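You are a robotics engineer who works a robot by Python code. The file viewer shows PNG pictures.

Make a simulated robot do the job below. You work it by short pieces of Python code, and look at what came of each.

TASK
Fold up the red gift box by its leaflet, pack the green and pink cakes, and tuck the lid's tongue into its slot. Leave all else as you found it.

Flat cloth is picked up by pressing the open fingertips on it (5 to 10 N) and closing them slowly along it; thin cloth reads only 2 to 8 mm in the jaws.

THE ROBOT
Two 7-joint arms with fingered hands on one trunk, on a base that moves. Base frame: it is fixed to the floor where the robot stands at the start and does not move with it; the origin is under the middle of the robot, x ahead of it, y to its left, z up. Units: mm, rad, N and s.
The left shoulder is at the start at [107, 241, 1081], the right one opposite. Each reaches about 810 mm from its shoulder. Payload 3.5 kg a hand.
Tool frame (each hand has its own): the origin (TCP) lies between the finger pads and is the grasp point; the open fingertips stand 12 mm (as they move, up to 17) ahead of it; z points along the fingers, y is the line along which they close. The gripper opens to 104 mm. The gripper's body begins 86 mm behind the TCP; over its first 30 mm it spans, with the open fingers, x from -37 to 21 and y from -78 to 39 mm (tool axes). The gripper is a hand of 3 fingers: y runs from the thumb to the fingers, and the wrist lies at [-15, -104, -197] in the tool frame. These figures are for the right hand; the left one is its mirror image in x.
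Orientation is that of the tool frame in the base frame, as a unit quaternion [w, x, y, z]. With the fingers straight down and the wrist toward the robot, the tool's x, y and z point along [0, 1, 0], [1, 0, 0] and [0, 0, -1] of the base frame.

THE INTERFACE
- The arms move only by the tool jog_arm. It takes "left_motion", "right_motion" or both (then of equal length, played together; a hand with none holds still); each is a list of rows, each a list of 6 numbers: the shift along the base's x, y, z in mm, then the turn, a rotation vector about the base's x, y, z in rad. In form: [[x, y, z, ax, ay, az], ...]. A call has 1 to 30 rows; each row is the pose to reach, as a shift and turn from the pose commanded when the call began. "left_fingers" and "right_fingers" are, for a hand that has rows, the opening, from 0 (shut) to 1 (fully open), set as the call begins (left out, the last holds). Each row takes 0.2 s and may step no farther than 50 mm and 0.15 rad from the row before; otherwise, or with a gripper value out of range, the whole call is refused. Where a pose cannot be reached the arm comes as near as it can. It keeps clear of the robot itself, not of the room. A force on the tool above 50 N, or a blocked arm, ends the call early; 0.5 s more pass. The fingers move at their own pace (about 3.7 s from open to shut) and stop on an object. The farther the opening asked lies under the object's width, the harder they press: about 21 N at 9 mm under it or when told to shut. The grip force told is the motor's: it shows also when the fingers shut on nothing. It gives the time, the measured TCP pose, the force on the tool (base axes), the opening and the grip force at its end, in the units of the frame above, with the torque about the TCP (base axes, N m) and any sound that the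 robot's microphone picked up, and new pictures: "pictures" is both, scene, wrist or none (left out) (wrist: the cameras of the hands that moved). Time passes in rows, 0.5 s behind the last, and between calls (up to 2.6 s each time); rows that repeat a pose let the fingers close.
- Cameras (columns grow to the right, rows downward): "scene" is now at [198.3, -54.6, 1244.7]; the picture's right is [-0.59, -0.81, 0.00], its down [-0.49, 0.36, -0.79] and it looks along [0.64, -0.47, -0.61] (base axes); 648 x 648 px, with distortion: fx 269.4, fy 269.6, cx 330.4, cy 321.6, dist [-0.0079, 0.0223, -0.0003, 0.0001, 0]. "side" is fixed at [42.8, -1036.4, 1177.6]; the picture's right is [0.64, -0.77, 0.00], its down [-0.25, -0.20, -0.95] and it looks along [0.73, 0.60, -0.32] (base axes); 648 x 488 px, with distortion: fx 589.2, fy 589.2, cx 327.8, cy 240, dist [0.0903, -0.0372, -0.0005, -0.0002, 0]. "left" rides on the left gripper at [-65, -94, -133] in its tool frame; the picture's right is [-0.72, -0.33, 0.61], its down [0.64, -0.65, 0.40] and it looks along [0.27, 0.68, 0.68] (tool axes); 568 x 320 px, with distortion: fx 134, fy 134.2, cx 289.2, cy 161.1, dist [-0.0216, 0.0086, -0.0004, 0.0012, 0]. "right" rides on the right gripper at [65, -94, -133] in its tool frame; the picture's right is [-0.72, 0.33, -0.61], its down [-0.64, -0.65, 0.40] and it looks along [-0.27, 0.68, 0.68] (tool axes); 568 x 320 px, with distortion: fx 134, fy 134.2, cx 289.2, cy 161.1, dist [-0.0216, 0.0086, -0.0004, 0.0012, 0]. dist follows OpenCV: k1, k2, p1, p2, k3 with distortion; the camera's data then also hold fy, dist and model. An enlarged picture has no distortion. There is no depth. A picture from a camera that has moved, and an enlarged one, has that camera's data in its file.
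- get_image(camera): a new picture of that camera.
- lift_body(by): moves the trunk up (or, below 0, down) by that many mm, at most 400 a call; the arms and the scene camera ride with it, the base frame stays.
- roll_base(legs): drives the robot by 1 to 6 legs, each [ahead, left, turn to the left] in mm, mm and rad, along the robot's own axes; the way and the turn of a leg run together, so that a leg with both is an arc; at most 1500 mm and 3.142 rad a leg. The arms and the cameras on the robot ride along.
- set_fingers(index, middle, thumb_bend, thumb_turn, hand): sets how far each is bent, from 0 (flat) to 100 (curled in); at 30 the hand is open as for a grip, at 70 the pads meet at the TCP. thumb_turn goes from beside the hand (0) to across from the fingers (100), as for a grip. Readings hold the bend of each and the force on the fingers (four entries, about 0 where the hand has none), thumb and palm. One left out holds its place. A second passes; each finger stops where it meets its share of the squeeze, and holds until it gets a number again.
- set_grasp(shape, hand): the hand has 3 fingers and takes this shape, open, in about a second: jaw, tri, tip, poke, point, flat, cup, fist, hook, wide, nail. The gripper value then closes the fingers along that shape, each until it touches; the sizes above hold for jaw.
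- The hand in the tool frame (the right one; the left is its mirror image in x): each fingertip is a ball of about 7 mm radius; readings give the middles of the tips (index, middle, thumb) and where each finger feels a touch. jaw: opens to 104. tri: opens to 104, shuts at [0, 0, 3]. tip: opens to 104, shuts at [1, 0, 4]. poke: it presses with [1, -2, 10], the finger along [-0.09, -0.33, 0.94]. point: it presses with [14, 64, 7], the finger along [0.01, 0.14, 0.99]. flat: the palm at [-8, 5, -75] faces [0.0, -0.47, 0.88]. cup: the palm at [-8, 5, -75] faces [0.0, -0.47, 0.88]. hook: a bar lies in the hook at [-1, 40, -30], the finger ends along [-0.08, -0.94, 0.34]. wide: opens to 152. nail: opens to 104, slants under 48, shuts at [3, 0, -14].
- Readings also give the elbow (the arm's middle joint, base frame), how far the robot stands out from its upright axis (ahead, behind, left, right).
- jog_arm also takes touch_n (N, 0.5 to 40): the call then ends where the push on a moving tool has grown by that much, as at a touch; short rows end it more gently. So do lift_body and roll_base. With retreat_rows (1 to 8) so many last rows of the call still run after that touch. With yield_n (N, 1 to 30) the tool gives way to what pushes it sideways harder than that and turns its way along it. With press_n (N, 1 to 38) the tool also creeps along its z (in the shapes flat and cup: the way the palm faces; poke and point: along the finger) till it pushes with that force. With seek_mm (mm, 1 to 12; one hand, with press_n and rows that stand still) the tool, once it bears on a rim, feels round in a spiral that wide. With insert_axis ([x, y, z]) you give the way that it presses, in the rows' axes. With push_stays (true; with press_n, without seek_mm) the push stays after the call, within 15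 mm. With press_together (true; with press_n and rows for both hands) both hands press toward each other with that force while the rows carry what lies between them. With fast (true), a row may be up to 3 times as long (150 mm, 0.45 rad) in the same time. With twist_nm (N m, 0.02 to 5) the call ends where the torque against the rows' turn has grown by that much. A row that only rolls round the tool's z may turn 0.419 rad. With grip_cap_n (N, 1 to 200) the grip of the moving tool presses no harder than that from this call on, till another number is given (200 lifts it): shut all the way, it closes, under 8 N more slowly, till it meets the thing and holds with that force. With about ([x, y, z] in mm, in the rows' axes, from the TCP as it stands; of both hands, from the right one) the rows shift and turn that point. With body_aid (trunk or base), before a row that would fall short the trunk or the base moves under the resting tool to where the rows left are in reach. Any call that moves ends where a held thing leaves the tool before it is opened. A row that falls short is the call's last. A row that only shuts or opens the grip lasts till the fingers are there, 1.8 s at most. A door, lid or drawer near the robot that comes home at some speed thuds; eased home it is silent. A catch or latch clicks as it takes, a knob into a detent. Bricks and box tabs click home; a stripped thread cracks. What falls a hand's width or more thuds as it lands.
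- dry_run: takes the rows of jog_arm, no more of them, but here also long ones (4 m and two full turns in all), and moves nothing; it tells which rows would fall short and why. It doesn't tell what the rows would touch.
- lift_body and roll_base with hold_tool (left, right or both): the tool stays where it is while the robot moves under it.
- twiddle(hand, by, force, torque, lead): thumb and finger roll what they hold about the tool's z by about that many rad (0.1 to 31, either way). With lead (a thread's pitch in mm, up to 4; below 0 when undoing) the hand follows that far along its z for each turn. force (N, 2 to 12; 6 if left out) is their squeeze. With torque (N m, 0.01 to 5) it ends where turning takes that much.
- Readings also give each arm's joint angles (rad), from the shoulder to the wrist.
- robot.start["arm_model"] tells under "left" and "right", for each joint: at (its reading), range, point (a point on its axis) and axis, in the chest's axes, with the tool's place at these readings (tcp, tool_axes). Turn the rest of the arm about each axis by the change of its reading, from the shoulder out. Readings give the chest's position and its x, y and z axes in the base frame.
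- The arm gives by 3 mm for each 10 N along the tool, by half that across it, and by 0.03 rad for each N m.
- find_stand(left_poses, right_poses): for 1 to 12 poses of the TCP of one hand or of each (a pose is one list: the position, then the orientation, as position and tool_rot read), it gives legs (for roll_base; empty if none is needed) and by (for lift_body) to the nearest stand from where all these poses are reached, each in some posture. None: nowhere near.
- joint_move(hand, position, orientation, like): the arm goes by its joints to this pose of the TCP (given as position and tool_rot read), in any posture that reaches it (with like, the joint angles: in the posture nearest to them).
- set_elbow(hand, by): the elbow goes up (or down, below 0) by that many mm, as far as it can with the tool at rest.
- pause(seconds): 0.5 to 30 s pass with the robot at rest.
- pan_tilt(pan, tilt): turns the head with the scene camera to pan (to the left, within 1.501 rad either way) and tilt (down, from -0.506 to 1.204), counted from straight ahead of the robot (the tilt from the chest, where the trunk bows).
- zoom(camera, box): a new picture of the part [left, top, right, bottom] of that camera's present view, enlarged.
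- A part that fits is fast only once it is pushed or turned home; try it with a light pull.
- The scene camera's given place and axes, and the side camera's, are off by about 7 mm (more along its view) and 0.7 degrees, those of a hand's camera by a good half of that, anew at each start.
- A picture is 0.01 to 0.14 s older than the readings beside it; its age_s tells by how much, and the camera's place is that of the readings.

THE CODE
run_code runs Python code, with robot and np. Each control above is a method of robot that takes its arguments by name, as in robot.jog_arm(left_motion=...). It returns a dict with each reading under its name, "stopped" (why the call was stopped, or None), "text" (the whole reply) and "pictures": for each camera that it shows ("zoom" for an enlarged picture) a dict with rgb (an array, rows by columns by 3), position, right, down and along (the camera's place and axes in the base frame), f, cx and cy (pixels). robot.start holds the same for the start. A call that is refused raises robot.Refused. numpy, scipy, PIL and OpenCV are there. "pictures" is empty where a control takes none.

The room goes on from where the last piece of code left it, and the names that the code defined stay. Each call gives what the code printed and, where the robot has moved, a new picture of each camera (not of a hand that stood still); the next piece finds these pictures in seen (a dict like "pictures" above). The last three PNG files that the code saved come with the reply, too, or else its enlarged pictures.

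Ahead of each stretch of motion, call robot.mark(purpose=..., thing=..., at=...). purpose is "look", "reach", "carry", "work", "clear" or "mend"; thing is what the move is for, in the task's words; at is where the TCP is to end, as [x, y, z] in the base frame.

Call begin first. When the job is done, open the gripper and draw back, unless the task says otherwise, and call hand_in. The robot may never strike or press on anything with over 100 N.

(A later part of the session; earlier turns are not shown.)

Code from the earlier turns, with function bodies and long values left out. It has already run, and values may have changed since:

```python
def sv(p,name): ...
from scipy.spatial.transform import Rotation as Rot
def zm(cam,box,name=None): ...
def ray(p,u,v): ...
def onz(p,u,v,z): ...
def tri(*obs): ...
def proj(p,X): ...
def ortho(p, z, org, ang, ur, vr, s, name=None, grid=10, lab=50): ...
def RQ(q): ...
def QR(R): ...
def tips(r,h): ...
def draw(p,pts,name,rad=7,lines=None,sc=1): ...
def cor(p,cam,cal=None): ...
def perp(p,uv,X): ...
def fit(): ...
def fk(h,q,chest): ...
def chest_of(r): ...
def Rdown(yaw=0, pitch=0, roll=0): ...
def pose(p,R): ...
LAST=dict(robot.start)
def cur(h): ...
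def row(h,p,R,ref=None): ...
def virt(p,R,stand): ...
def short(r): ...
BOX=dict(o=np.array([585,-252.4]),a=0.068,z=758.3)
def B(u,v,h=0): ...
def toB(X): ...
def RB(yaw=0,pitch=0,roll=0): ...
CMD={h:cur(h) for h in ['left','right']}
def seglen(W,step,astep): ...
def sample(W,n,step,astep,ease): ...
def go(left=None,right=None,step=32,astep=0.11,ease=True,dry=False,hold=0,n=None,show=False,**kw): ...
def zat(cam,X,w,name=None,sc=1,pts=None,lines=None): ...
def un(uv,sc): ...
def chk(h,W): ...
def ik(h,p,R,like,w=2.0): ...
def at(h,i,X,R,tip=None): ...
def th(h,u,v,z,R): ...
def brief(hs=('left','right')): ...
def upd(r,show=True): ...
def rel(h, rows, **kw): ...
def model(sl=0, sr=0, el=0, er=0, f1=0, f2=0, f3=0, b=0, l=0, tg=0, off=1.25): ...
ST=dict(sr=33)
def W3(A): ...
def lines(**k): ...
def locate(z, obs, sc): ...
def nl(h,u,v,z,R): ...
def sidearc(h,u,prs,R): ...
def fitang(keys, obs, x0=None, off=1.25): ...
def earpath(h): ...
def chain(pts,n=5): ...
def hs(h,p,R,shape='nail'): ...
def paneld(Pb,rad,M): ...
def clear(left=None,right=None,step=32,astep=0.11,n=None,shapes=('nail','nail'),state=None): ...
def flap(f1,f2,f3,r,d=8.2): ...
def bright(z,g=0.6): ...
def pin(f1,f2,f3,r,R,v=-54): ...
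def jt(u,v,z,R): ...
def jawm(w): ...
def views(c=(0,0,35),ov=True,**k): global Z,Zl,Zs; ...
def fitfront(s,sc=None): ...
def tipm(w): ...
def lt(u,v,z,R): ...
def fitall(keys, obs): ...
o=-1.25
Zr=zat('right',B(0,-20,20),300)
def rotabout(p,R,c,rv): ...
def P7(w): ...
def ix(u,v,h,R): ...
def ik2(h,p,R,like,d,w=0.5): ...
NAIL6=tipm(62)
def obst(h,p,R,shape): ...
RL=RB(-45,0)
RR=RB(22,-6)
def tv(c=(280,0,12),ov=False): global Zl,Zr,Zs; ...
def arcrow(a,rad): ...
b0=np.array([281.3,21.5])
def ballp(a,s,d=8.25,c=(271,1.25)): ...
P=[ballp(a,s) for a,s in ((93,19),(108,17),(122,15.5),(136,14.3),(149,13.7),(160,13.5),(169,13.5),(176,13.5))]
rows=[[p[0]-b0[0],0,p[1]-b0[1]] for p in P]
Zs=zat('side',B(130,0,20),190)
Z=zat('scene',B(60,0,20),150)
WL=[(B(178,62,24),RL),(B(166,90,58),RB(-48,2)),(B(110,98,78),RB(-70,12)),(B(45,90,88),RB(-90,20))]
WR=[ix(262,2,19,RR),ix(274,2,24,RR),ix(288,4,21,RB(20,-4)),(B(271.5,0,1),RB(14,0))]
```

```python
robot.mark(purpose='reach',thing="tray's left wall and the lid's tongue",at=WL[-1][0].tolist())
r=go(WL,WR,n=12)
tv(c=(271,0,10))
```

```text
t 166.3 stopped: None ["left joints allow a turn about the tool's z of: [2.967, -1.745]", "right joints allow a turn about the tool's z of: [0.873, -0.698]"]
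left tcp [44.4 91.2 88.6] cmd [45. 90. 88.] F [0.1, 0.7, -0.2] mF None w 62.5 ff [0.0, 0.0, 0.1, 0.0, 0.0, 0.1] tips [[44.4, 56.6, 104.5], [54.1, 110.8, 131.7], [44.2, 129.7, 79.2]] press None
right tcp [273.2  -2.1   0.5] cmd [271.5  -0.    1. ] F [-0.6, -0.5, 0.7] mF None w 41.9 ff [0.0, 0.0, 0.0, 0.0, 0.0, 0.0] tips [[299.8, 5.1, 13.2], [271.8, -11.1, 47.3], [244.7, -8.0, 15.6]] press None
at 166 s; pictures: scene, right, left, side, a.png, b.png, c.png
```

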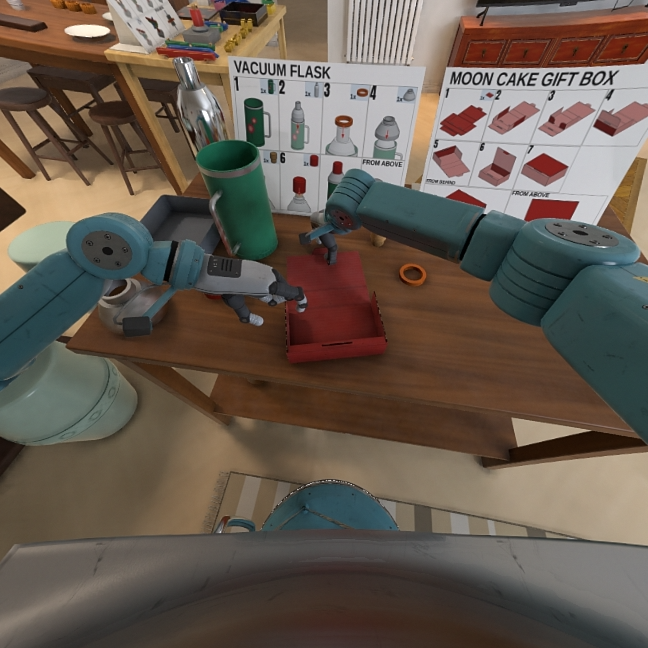

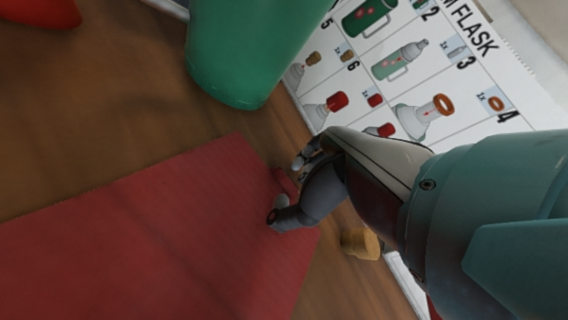

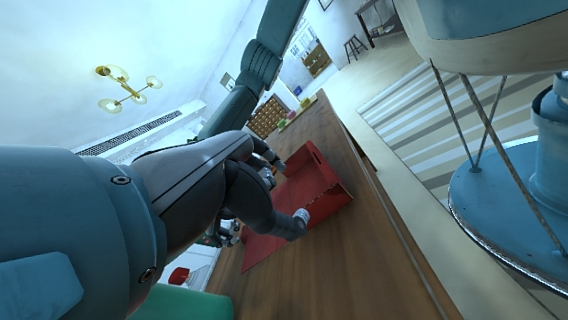

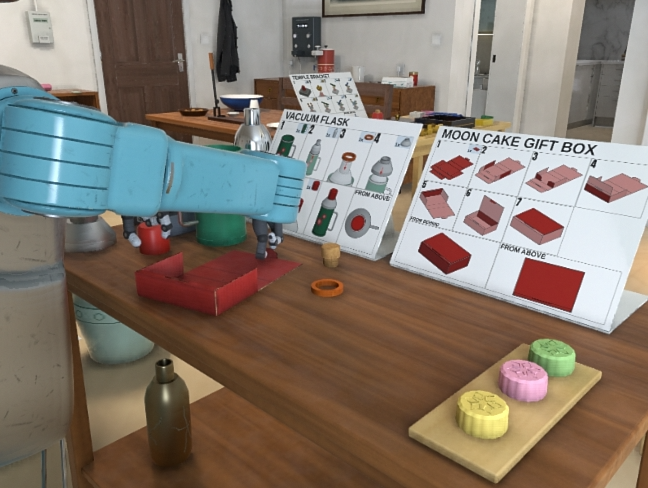

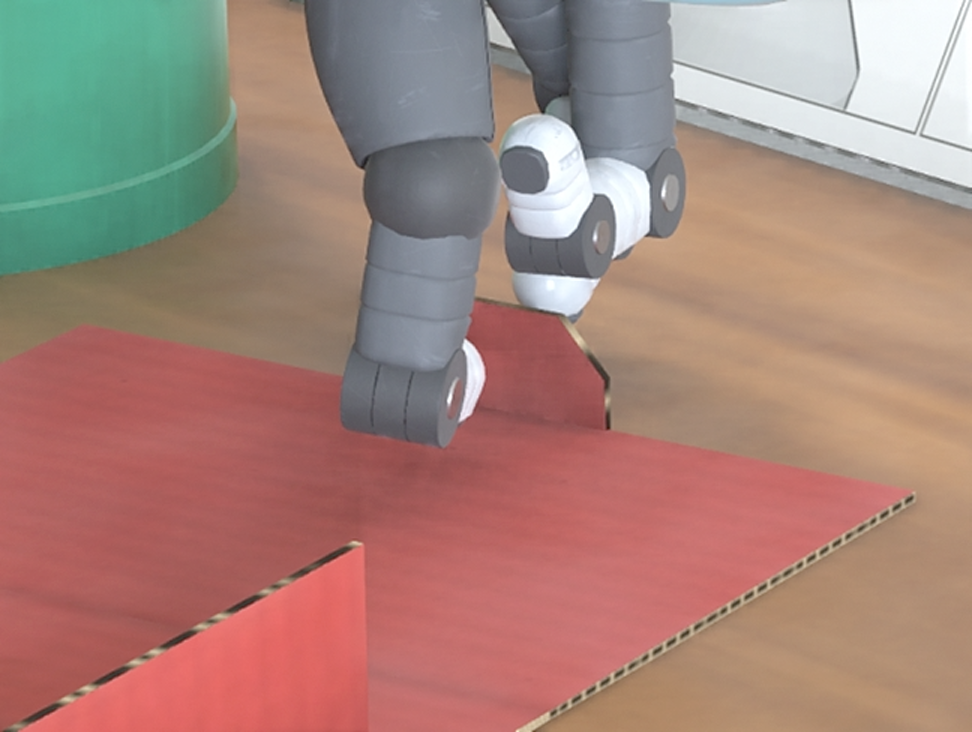

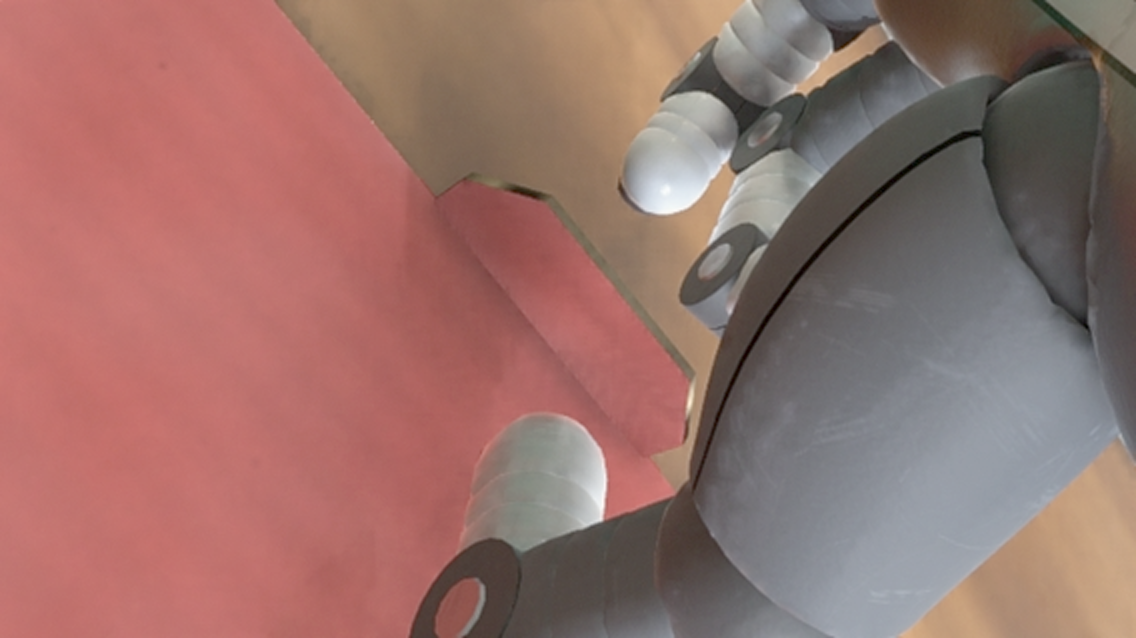

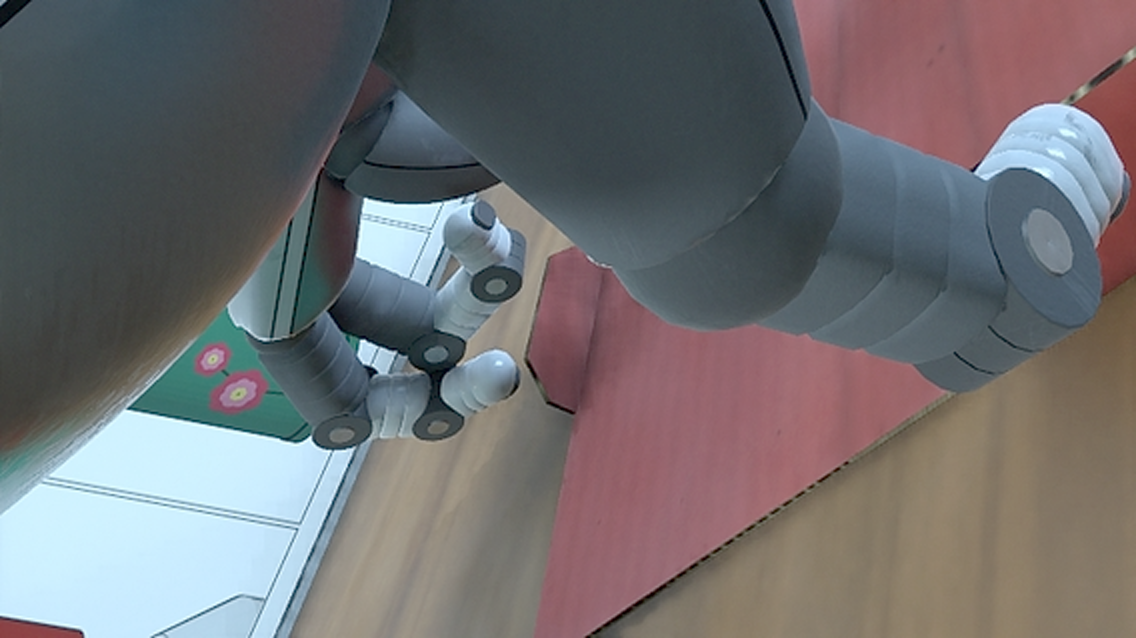

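```python
print(toB(onz(Zr,*un((437,197),2),762.5)),toB(onz(Zr,*un((650,458),2),762.5)),toB(onz(Zr,*un((547,204),2),781.2)),toB(onz(Zr,*un((691,382),2),781.2)))
ST['tg']=90; fitang(['tg'],[(Zr,2,'tongue',2,(547,204)),(Zr,2,'tongue',3,(691,382)),(Zs,1.5,'tongue',3,(561,319))])
r=upd(robot.set_grasp(shape='jaw',hand='left'),False)
CMD['left']=(cur('left')[0],RB(-90,20)); CMD['right']=(cur('right')[0],CMD['right'][1])
PLw=(B(42,88,31),RB(-90,20))
r=go(left=[PLw],right=[(B(272.5,-2,1),CMD['right'][1])],n=12,left_fingers=0.28,right_fingers=0.2)
tv(c=(271,0,10)); Zl=zat('left',B(42,87,30),200); draw(bright(Zl),None,'c.png',sc=2,lines=lines())
```

```text
[271.9  25.8   2.5] [271.8 -26.2   2.5] [271.2  16.2  21.2] [271.3 -16.6  21.2]
{'sr': 90.8, 'sl': 90.9, 'el': 95, 'er': 95, 'f1': 87.9, 'f2': 92, 'f3': 89, 'tg': 89.4} [0.3 0.2 0.4]
t 170.3 stopped: None ["left joints allow a turn about the tool's z of: [2.967, -2.094]", "right joints allow a turn about the tool's z of: [0.873, -0.698]"]
left tcp [44.1 88.4 28.8] cmd [42. 88. 31.] F [-0.3, -0.2, 0.4] mF None w 27.8 ff [0.1, 0.0, 0.0, 0.1, 0.0, 0.0] tips [[38.1, 66.4, 32.1], [55.2, 65.8, 32.6], [43.7, 108.1, 19.0]] press None
right tcp [274.   -0.8   2.9] cmd [272.5  -2.    1. ] F [0.1, 0.2, -0.1] mF None w 20.6 ff [0.0, 0.0, 0.0, 0.0, 0.1, 0.0] tips [[291.4, 6.0, 15.4], [272.5, -9.8, 49.7], [255.9, -3.5, 17.9]] press None
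at 170 s; pictures: scene, right, left, side, a.png, b.png, c.png
```

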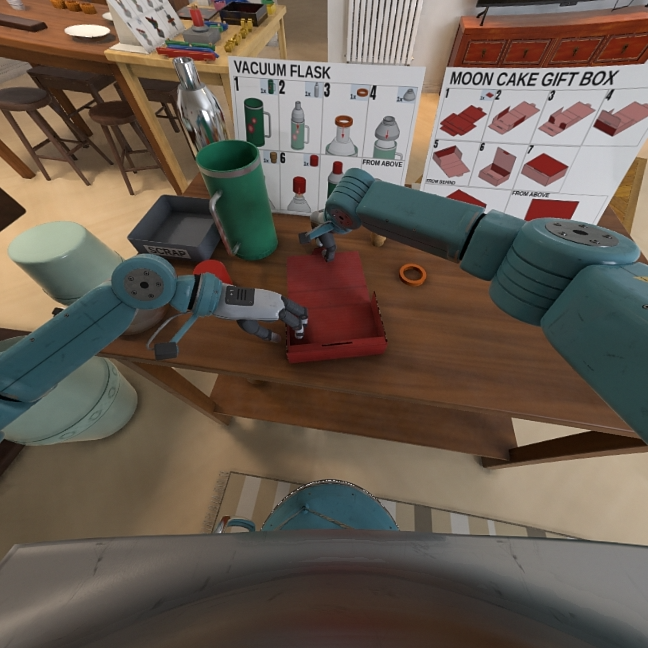

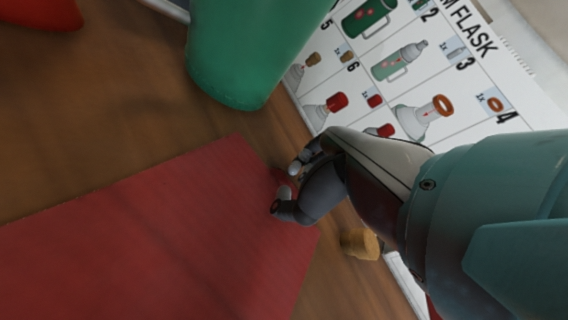

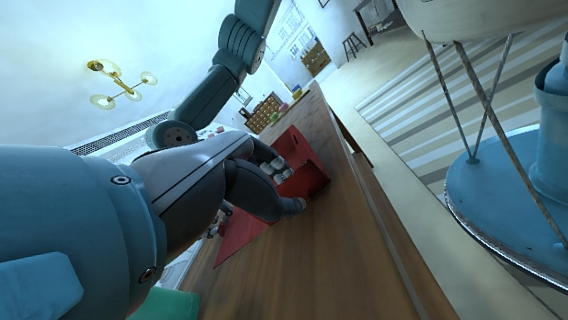

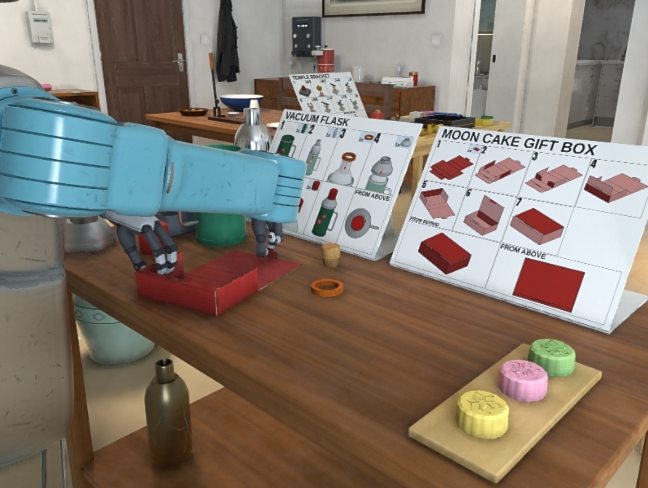

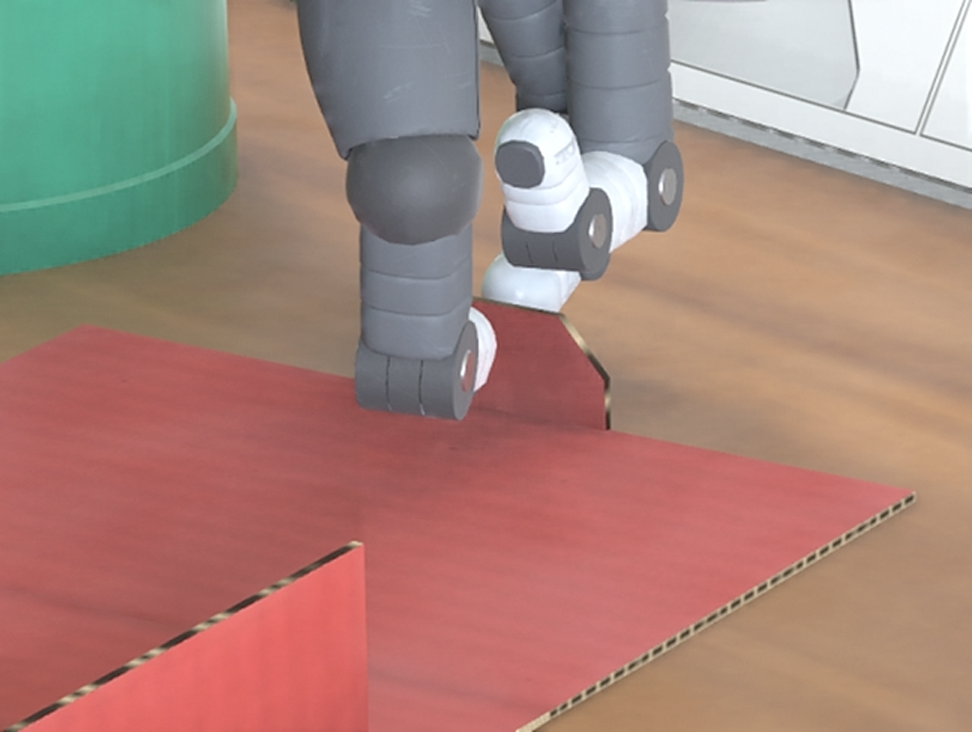

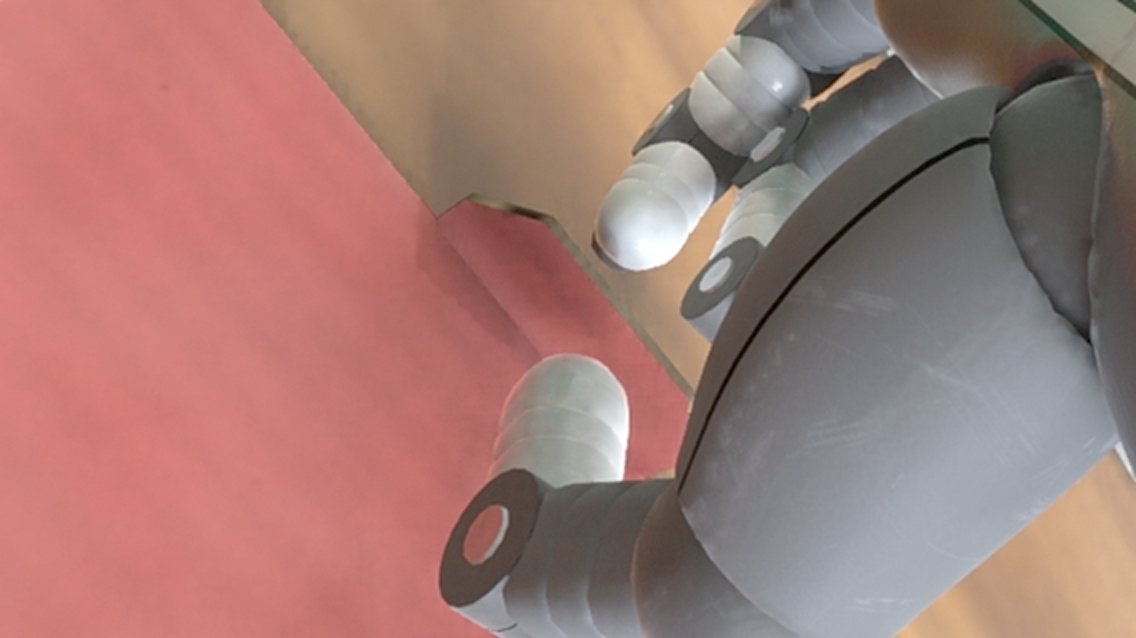

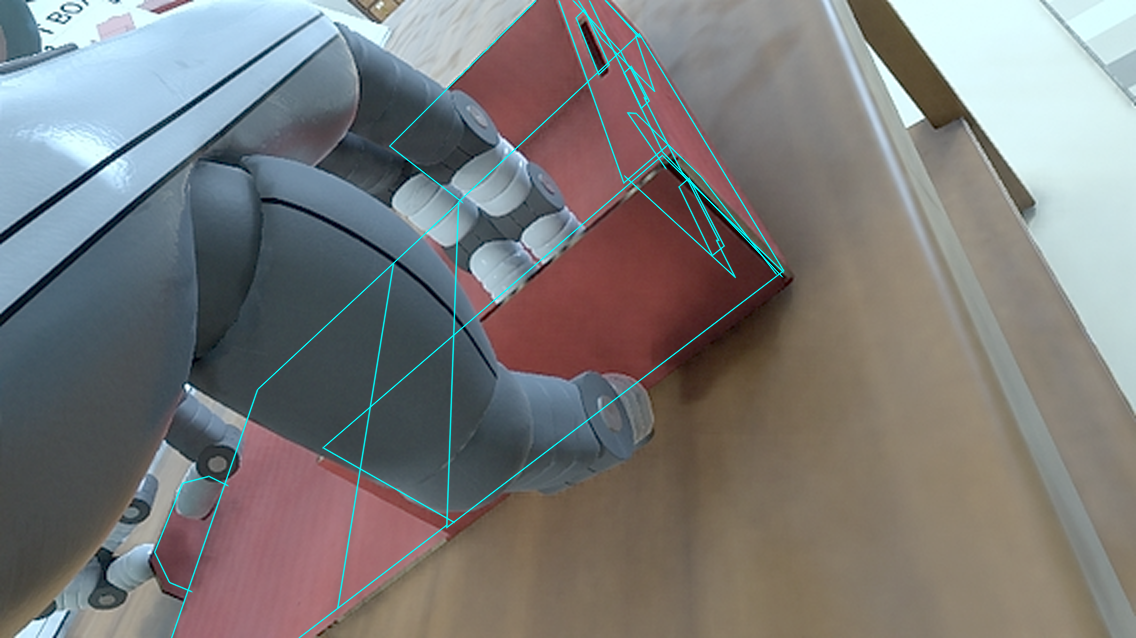

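```python
PLw=(B(40,87,31),RB(-90,3)); PRt=(B(271.5,-3,-1),RB(4,4))
def crease(b,l):
    b_,l_=np.radians([b,b+l]); return np.array([115+47*np.cos(b_)+110*np.cos(l_),1.25+47*np.sin(b_)+110*np.sin(l_)])
def liftpose(P0,b,l,d):
    ax=Rot.from_euler('z',BOX['a']).apply([0,-1,0]); Q=Rot.from_rotvec(ax*np.radians(b+l-d)); c0=B(272,0,1.25); c=crease(b,l)
    return (B(c[0],0,c[1])+Q.apply(P0[0]-c0),Q*P0[1])
SEQ=[(6,2,1),(15,4,3),(25,6,6),(40,9,10),(55,10,13),(68,10,15),(76,9,16),(84,6,17)]
WR=[liftpose(PRt,*s) for s in SEQ]
chk('right',[PRt]+WR)
for s,w in zip(SEQ,WR):
    (a,ra),(b,rb)=hs('left',*PLw,jawm(3)),hs('right',*w,'nail'); D=np.linalg.norm(a[:,None]-b[None],axis=2)-ra[:,None]-rb[None]
    d=paneld(toB(b),rb,model(**{**ST,'b':s[0],'l':s[1]},off=0)); k=sorted(d,key=d.get)[:3]
    q,e=ik('right',*w,np.array(LAST['right_joint angles']),0.5)
    print(s,toB(w[0]).round(0),round(D.min()),[(j,round(d[j])) for j in k],'minh',round((b[:,2]-rb).min()-760),q.round(2),round(e,1))
```

```text
every row is in reach
(6, 2, 1) [270.  -3.  19.] 54 [('tongue', -1), ('lid', 1), ('back', 47)] minh 19 [ 1.5  0.1 -1.5  1.2  0.5 -1.   1.2] 0.0
(15, 4, 3) [265.  -3.  47.] 34 [('tongue', -1), ('lid', 2), ('back', 48)] minh 38 [ 1.4  0.2 -1.5  1.4  0.3 -1.1  1.3] 0.0
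(25, 6, 6) [252.  -3.  76.] 15 [('tongue', -1), ('lid', 4), ('back', 50)] minh 58 [ 1.4  0.3 -1.4  1.6  0.1 -1.2  1.3] 0.0
(40, 9, 10) [224.  -3. 112.] -6 [('tongue', 0), ('lid', 6), ('back', 53)] minh 82 [ 1.3  0.3 -1.4  1.8 -0.3 -1.3  1.4] 0.0
(55, 10, 13) [190.  -3. 138.] -13 [('tongue', 0), ('lid', 8), ('back', 55)] minh 96 [ 1.3  0.4 -1.6  1.9 -0.6 -1.4  1.5] 0.0
(68, 10, 15) [157.  -3. 151.] 8 [('tongue', 1), ('lid', 9), ('top', 40)] minh 85 [ 1.3  0.4 -1.7  2.  -0.8 -1.6  1.6] 0.0
(76, 9, 16) [138.  -3. 155.] 25 [('tongue', 1), ('lid', 9), ('top', 32)] minh 67 [ 1.3  0.3 -1.8  2.  -0.9 -1.6  1.6] 0.0
(84, 6, 17) [122.  -3. 157.] 38 [('tongue', 1), ('lid', 10), ('top', 30)] minh 53 [ 1.3  0.3 -1.9  2.  -1.  -1.7  1.7] 0.0
at 170 s; pictures: scene, side
```

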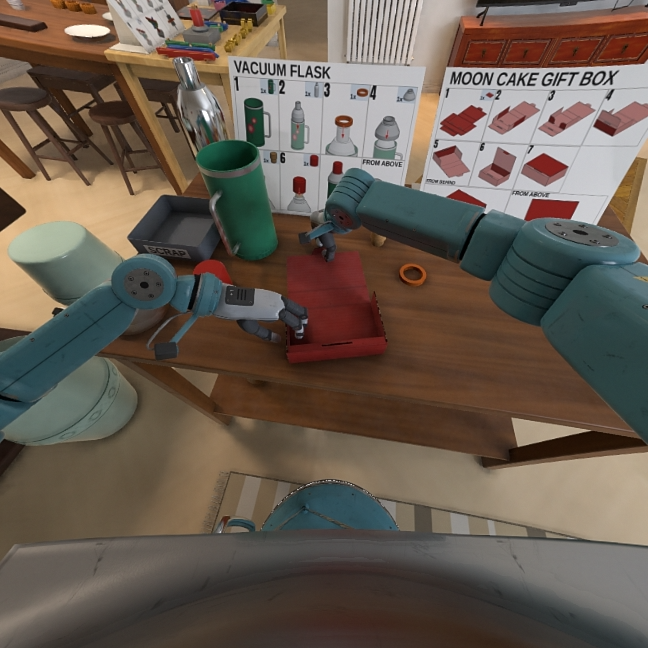

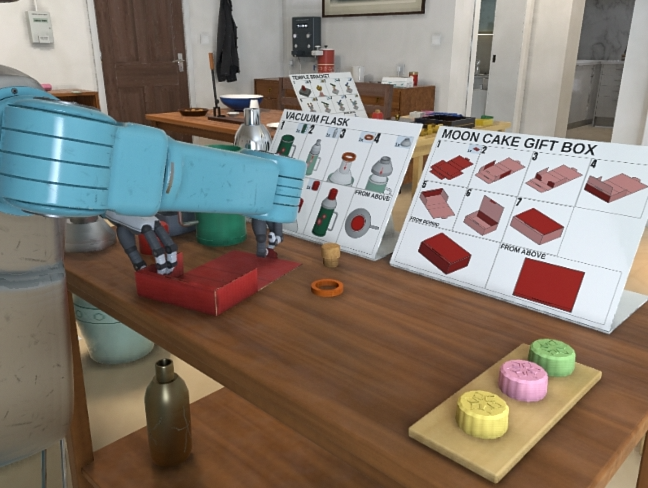

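```python
PLw=(B(40,87,31),RB(-90,5)); Rt=RB(5,4,15); PRt=at('right',0,B(272.3,-5,14),Rt,(3,0,-14))
WR=[liftpose(PRt,*s) for s in SEQ]
chk('right',[PRt]+WR)
for s,w in zip([(0,0,0)]+SEQ,[PRt]+WR):
    (a,ra),(b,rb)=hs('left',*PLw,jawm(3)),hs('right',*w,'nail'); D=np.linalg.norm(a[:,None]-b[None],axis=2)-ra[:,None]-rb[None]
    d=paneld(toB(b),rb,model(**{**ST,'b':s[0],'l':s[1]},off=0)); k=sorted(d,key=d.get)[:3]
    q,e=ik('right',*w,np.array(LAST['right_joint angles']),0.5)
    print(s,toB(w[0]).round(0),round(D.min()),[(j,round(d[j])) for j in k],'minh',round((b[:,2]-rb).min()-760),q.round(2),round(e,1))
```

```text
every row is in reach
(0, 0, 0) [273.  -4.  -0.] 88 [('tongue', -2), ('lid', 1), ('back', 49)] minh 4 [ 1.4  0.2 -1.4  1.1  0.8 -0.8  1. ] 0.0
(6, 2, 1) [272.  -4.  20.] 74 [('tongue', -2), ('lid', 2), ('back', 49)] minh 19 [ 1.4  0.3 -1.4  1.3  0.6 -0.8  1.1] 0.0
(15, 4, 3) [266.  -4.  48.] 58 [('tongue', -1), ('lid', 3), ('back', 50)] minh 39 [ 1.3  0.3 -1.3  1.5  0.3 -0.9  1.2] 0.0
(25, 6, 6) [254.  -4.  77.] 44 [('tongue', -1), ('lid', 4), ('back', 52)] minh 59 [ 1.2  0.4 -1.2  1.6  0.1 -0.9  1.2] 0.0
(40, 9, 10) [225.  -4. 114.] 32 [('tongue', 0), ('lid', 6), ('back', 55)] minh 83 [ 1.1  0.4 -1.1  1.8 -0.2 -0.9  1.3] 0.0
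(55, 10, 13) [190.  -4. 139.] 28 [('tongue', 1), ('lid', 8), ('back', 57)] minh 98 [ 1.   0.5 -1.2  2.  -0.6 -0.9  1.4] 0.0
(68, 10, 15) [157.  -4. 153.] 40 [('tongue', 1), ('lid', 8), ('top', 51)] minh 87 [ 1.1  0.5 -1.5  2.  -0.9 -1.1  1.7] 0.0
(76, 9, 16) [138.  -4. 157.] 50 [('tongue', 2), ('lid', 9), ('top', 45)] minh 69 [ 1.2  0.5 -1.7  2.1 -1.  -1.3  1.8] 0.0
(84, 6, 17) [122.  -4. 159.] 61 [('tongue', 2), ('lid', 9), ('front', 42)] minh 56 [ 1.3  0.5 -1.8  2.1 -1.1 -1.4  1.9] 0.0
at 170 s; pictures: scene, side
```

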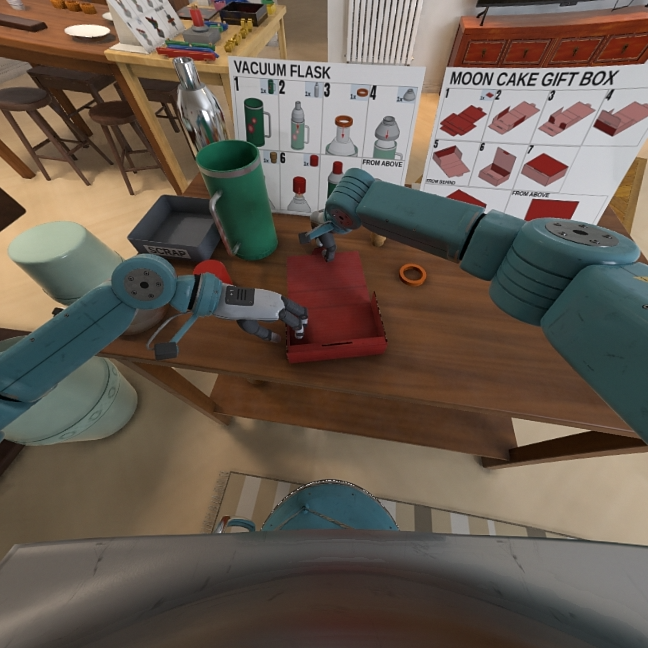

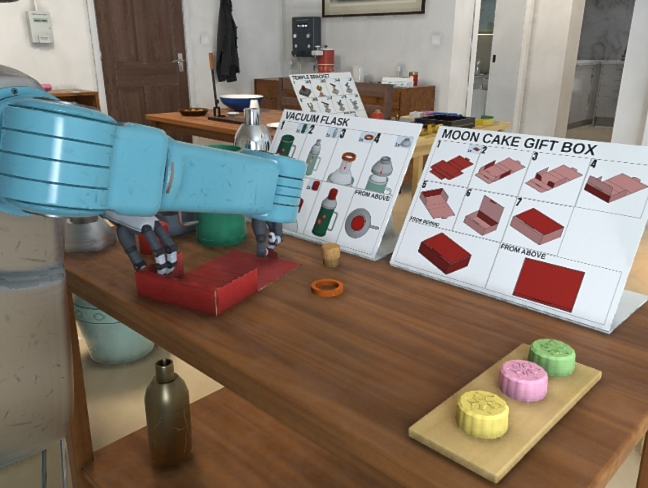

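```python
r=go(left=[PLw],right=[PRt],n=4)
if not r['stopped']:
    r=go(left=[PLw],right=[PRt],n=7,left_fingers=0,right_fingers=0,grip_cap_n=12)
tv(c=(271,0,10)); Z=zat('scene',B(100,0,20),170); draw(bright(Z,.7),None,'c.png',sc=1.5,lines=lines())
```

```text
t 171.6 stopped: None ["left joints allow a turn about the tool's z of: [2.967, -1.571]", "right joints allow a turn about the tool's z of: [1.047, -0.349]"]
left tcp [41.2 86.5 28.5] cmd [40. 87. 31.] F [-0.4, 0.6, 0.2] mF None w 27.8 ff [0.0, 0.0, 0.1, 0.0, 0.0, 0.1] tips [[35.3, 64.4, 26.1], [52.4, 63.7, 26.4], [40.7, 108.0, 24.1]] press None
right tcp [273.4  -1.9  -0.5] cmd [273.2  -4.2  -0.3] F [1.4, 0.0, -1.0] mF None w 20.6 ff [0.0, 0.0, 0.0, 0.0, 0.0, 0.1] tips [[291.0, -1.5, 13.5], [268.0, -22.1, 42.3], [254.4, -5.2, 13.2]] press None
t 174.1 stopped: None ["left joints allow a turn about the tool's z of: [2.967, -1.571]", "right joints allow a turn about the tool's z of: [1.047, -0.349]"]
left tcp [41.4 86.4 28.6] cmd [40. 87. 31.] F [0.2, 0.5, 0.0] mF [-0.51, -0.06, -0.03] w 0.0 ff [9.1, 2.5, 0.0, 0.1, 11.8, 0.1] tips [[34.8, 81.7, 24.7], [52.0, 80.2, 26.4], [40.4, 93.7, 25.6]] press None
   touch [[-6.9, 0.5, 4.2], [11.1, 0.5, 3.0], [-1.3, -2.1, 3.5]] [[34.5, 85.5, 24.5], [52.5, 85.7, 25.6], [40.1, 88.2, 24.9]]
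right tcp [273.6  -1.7  -0.3] cmd [273.2  -4.2  -0.3] F [-0.3, -0.1, -0.5] mF [0.47, 0.09, -0.2] w 0.1 ff [9.1, 0.1, 0.0, 0.0, 8.7, 0.0] tips [[275.9, -1.0, 14.4], [268.3, -25.9, 53.4], [263.0, -3.8, 14.2]] press None
   touch [[1.9, -2.3, -10.7], None, [1.8, -4.0, -12.1]] [[270.6, -2.8, 10.4], None, [268.9, -3.4, 11.6]]
at 174 s; pictures: scene, right, left, side, a.png, b.png, c.png
```

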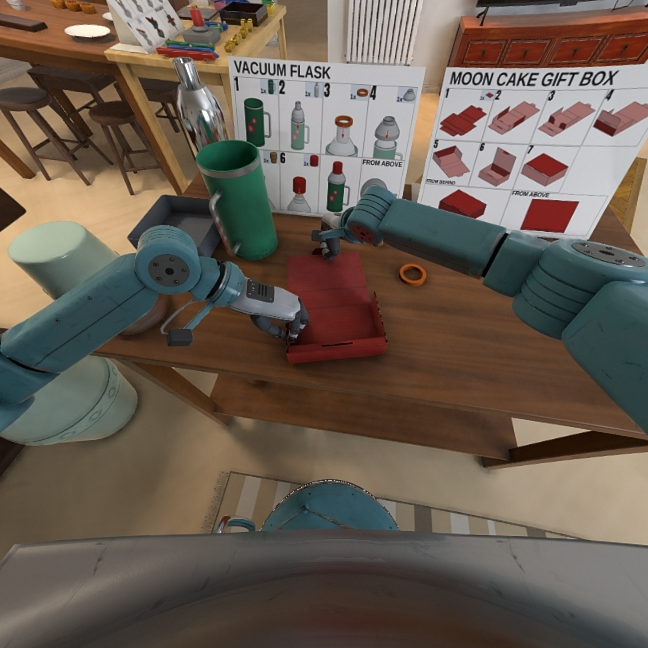

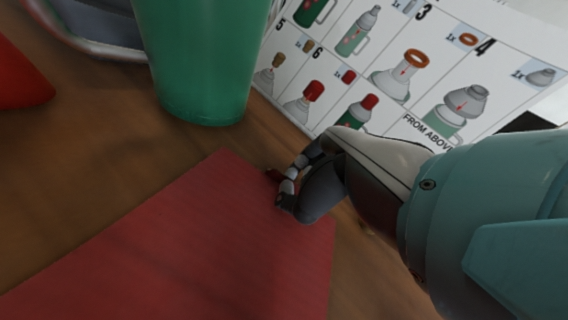

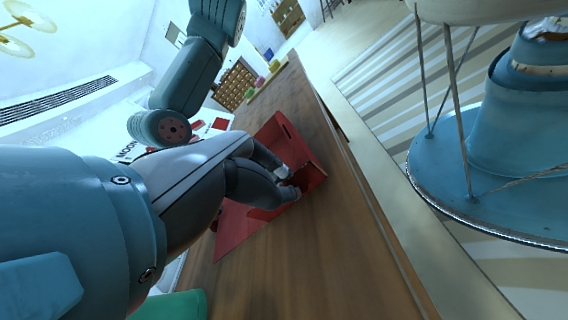

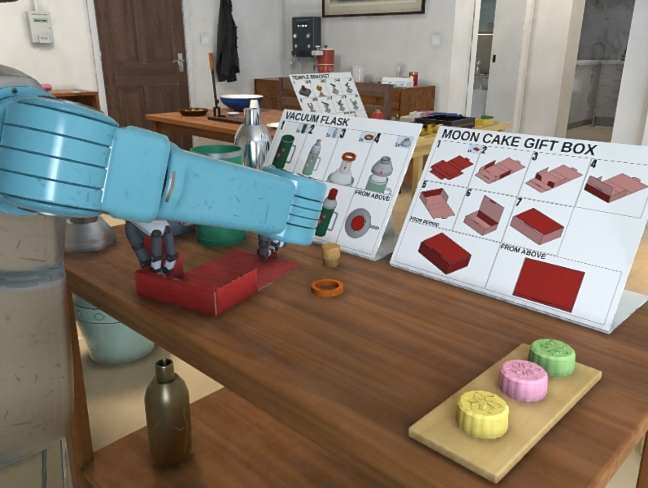

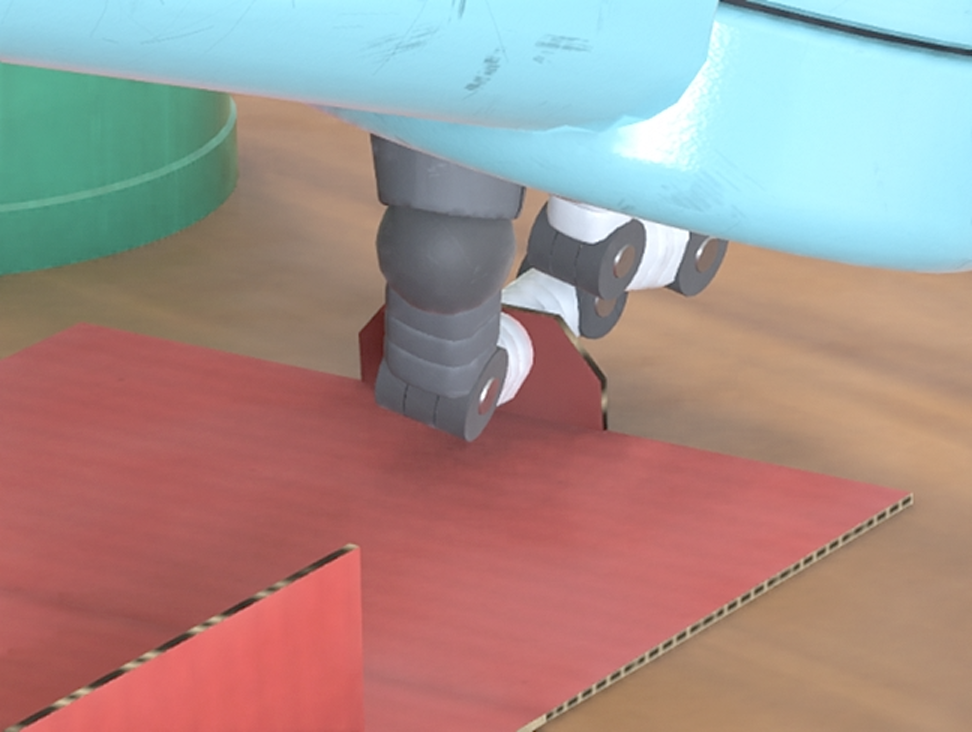

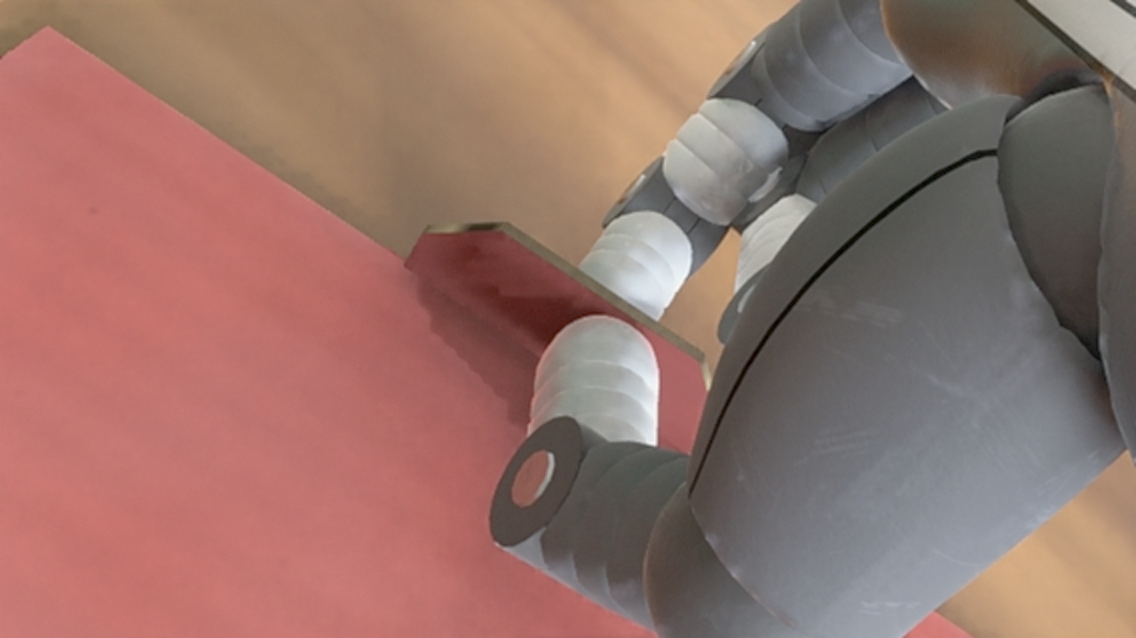

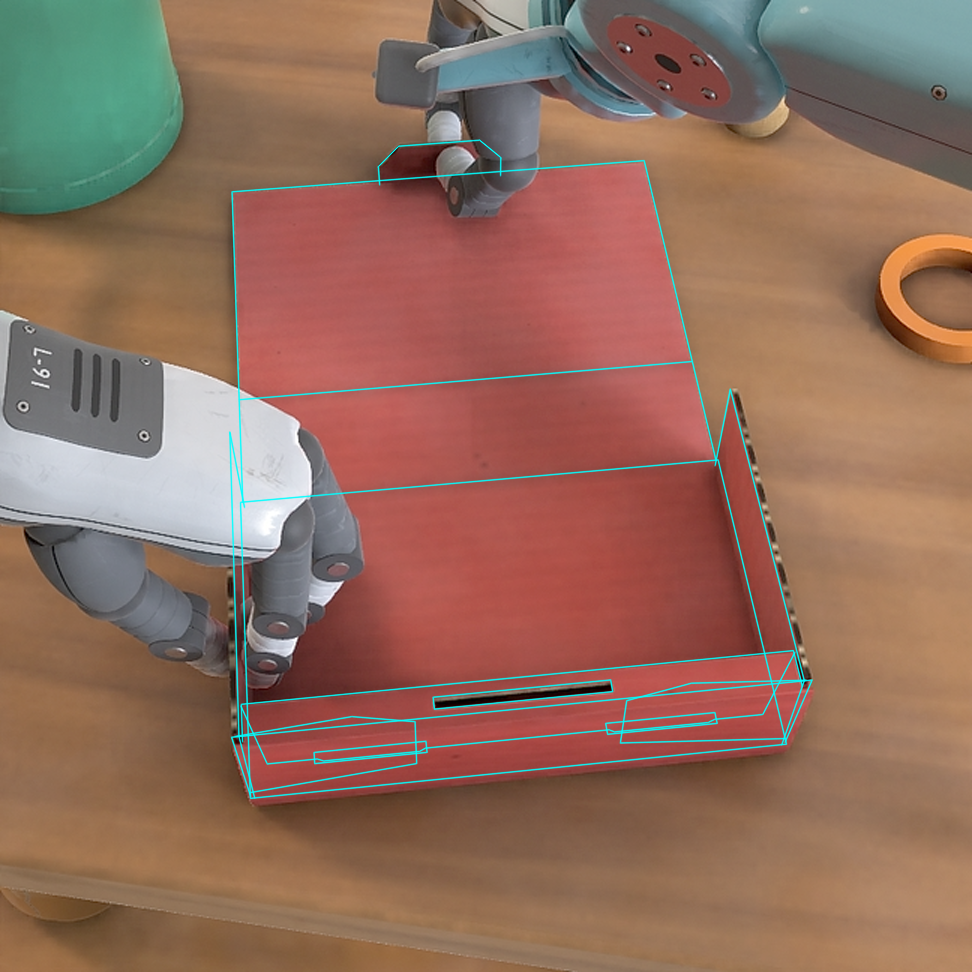

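```python
SEQ=[(6,3,1),(12,10,3),(21,16,7),(34,18,10),(49,18,13),(62,18,15),(72,17,17),(81,14,18)]
WR=[liftpose(PRt,*s) for s in SEQ]
robot.mark(purpose='work',thing='raise the back wall and lid',at=WR[-1][0].tolist())
r=go(right=WR,step=22,astep=0.09,touch_n=8)
ST.update(b=81,l=14,tg=72)
Z=zat('scene',B(80,0,70),200); draw(bright(Z,.7),None,'a.png',sc=1.5,lines=lines())
Zl=zat('left',B(80,0,70),400); draw(bright(Zl),None,'b.png',sc=2,lines=lines())
Zr=zat('right',B(115,0,110),300); draw(bright(Zr),None,'c.png',sc=2,lines=lines())
```

```text
t 184.4 stopped: None ["right joints allow a turn about the tool's z of: [2.094, -4.887]"]
left tcp [40.9 86.6 28.6] cmd [40. 87. 31.] F [-0.8, 2.1, 0.4] mF None w 0.0 ff [9.4, 1.8, 0.1, 0.0, 12.3, 0.1] tips [[33.7, 83.4, 24.7], [51.5, 80.4, 26.4], [40.0, 94.8, 24.8]] press None
   touch [[-6.9, -0.6, 5.3], [10.8, -0.5, 3.0], [-1.4, -2.5, 3.6]] [[34.0, 86.7, 23.3], [51.7, 86.9, 25.5], [39.5, 88.7, 24.8]]
right tcp [114.4  -5.1 158.4] cmd [114.5  -4.2 158.1] F [0.5, -1.7, 2.1] mF None w 0.1 ff [11.4, 0.0, 0.1, 0.1, 8.7, 0.0] tips [[100.6, -4.7, 164.6], [60.5, -29.9, 165.3], [98.1, -6.3, 152.1]] press None
   touch [[0.8, -2.5, -9.8], None, [1.2, -3.9, -12.2]] [[104.5, -7.1, 157.6], None, [101.9, -7.4, 156.6]]
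at 184 s; pictures: scene, right, side, a.png, b.png, c.png
```

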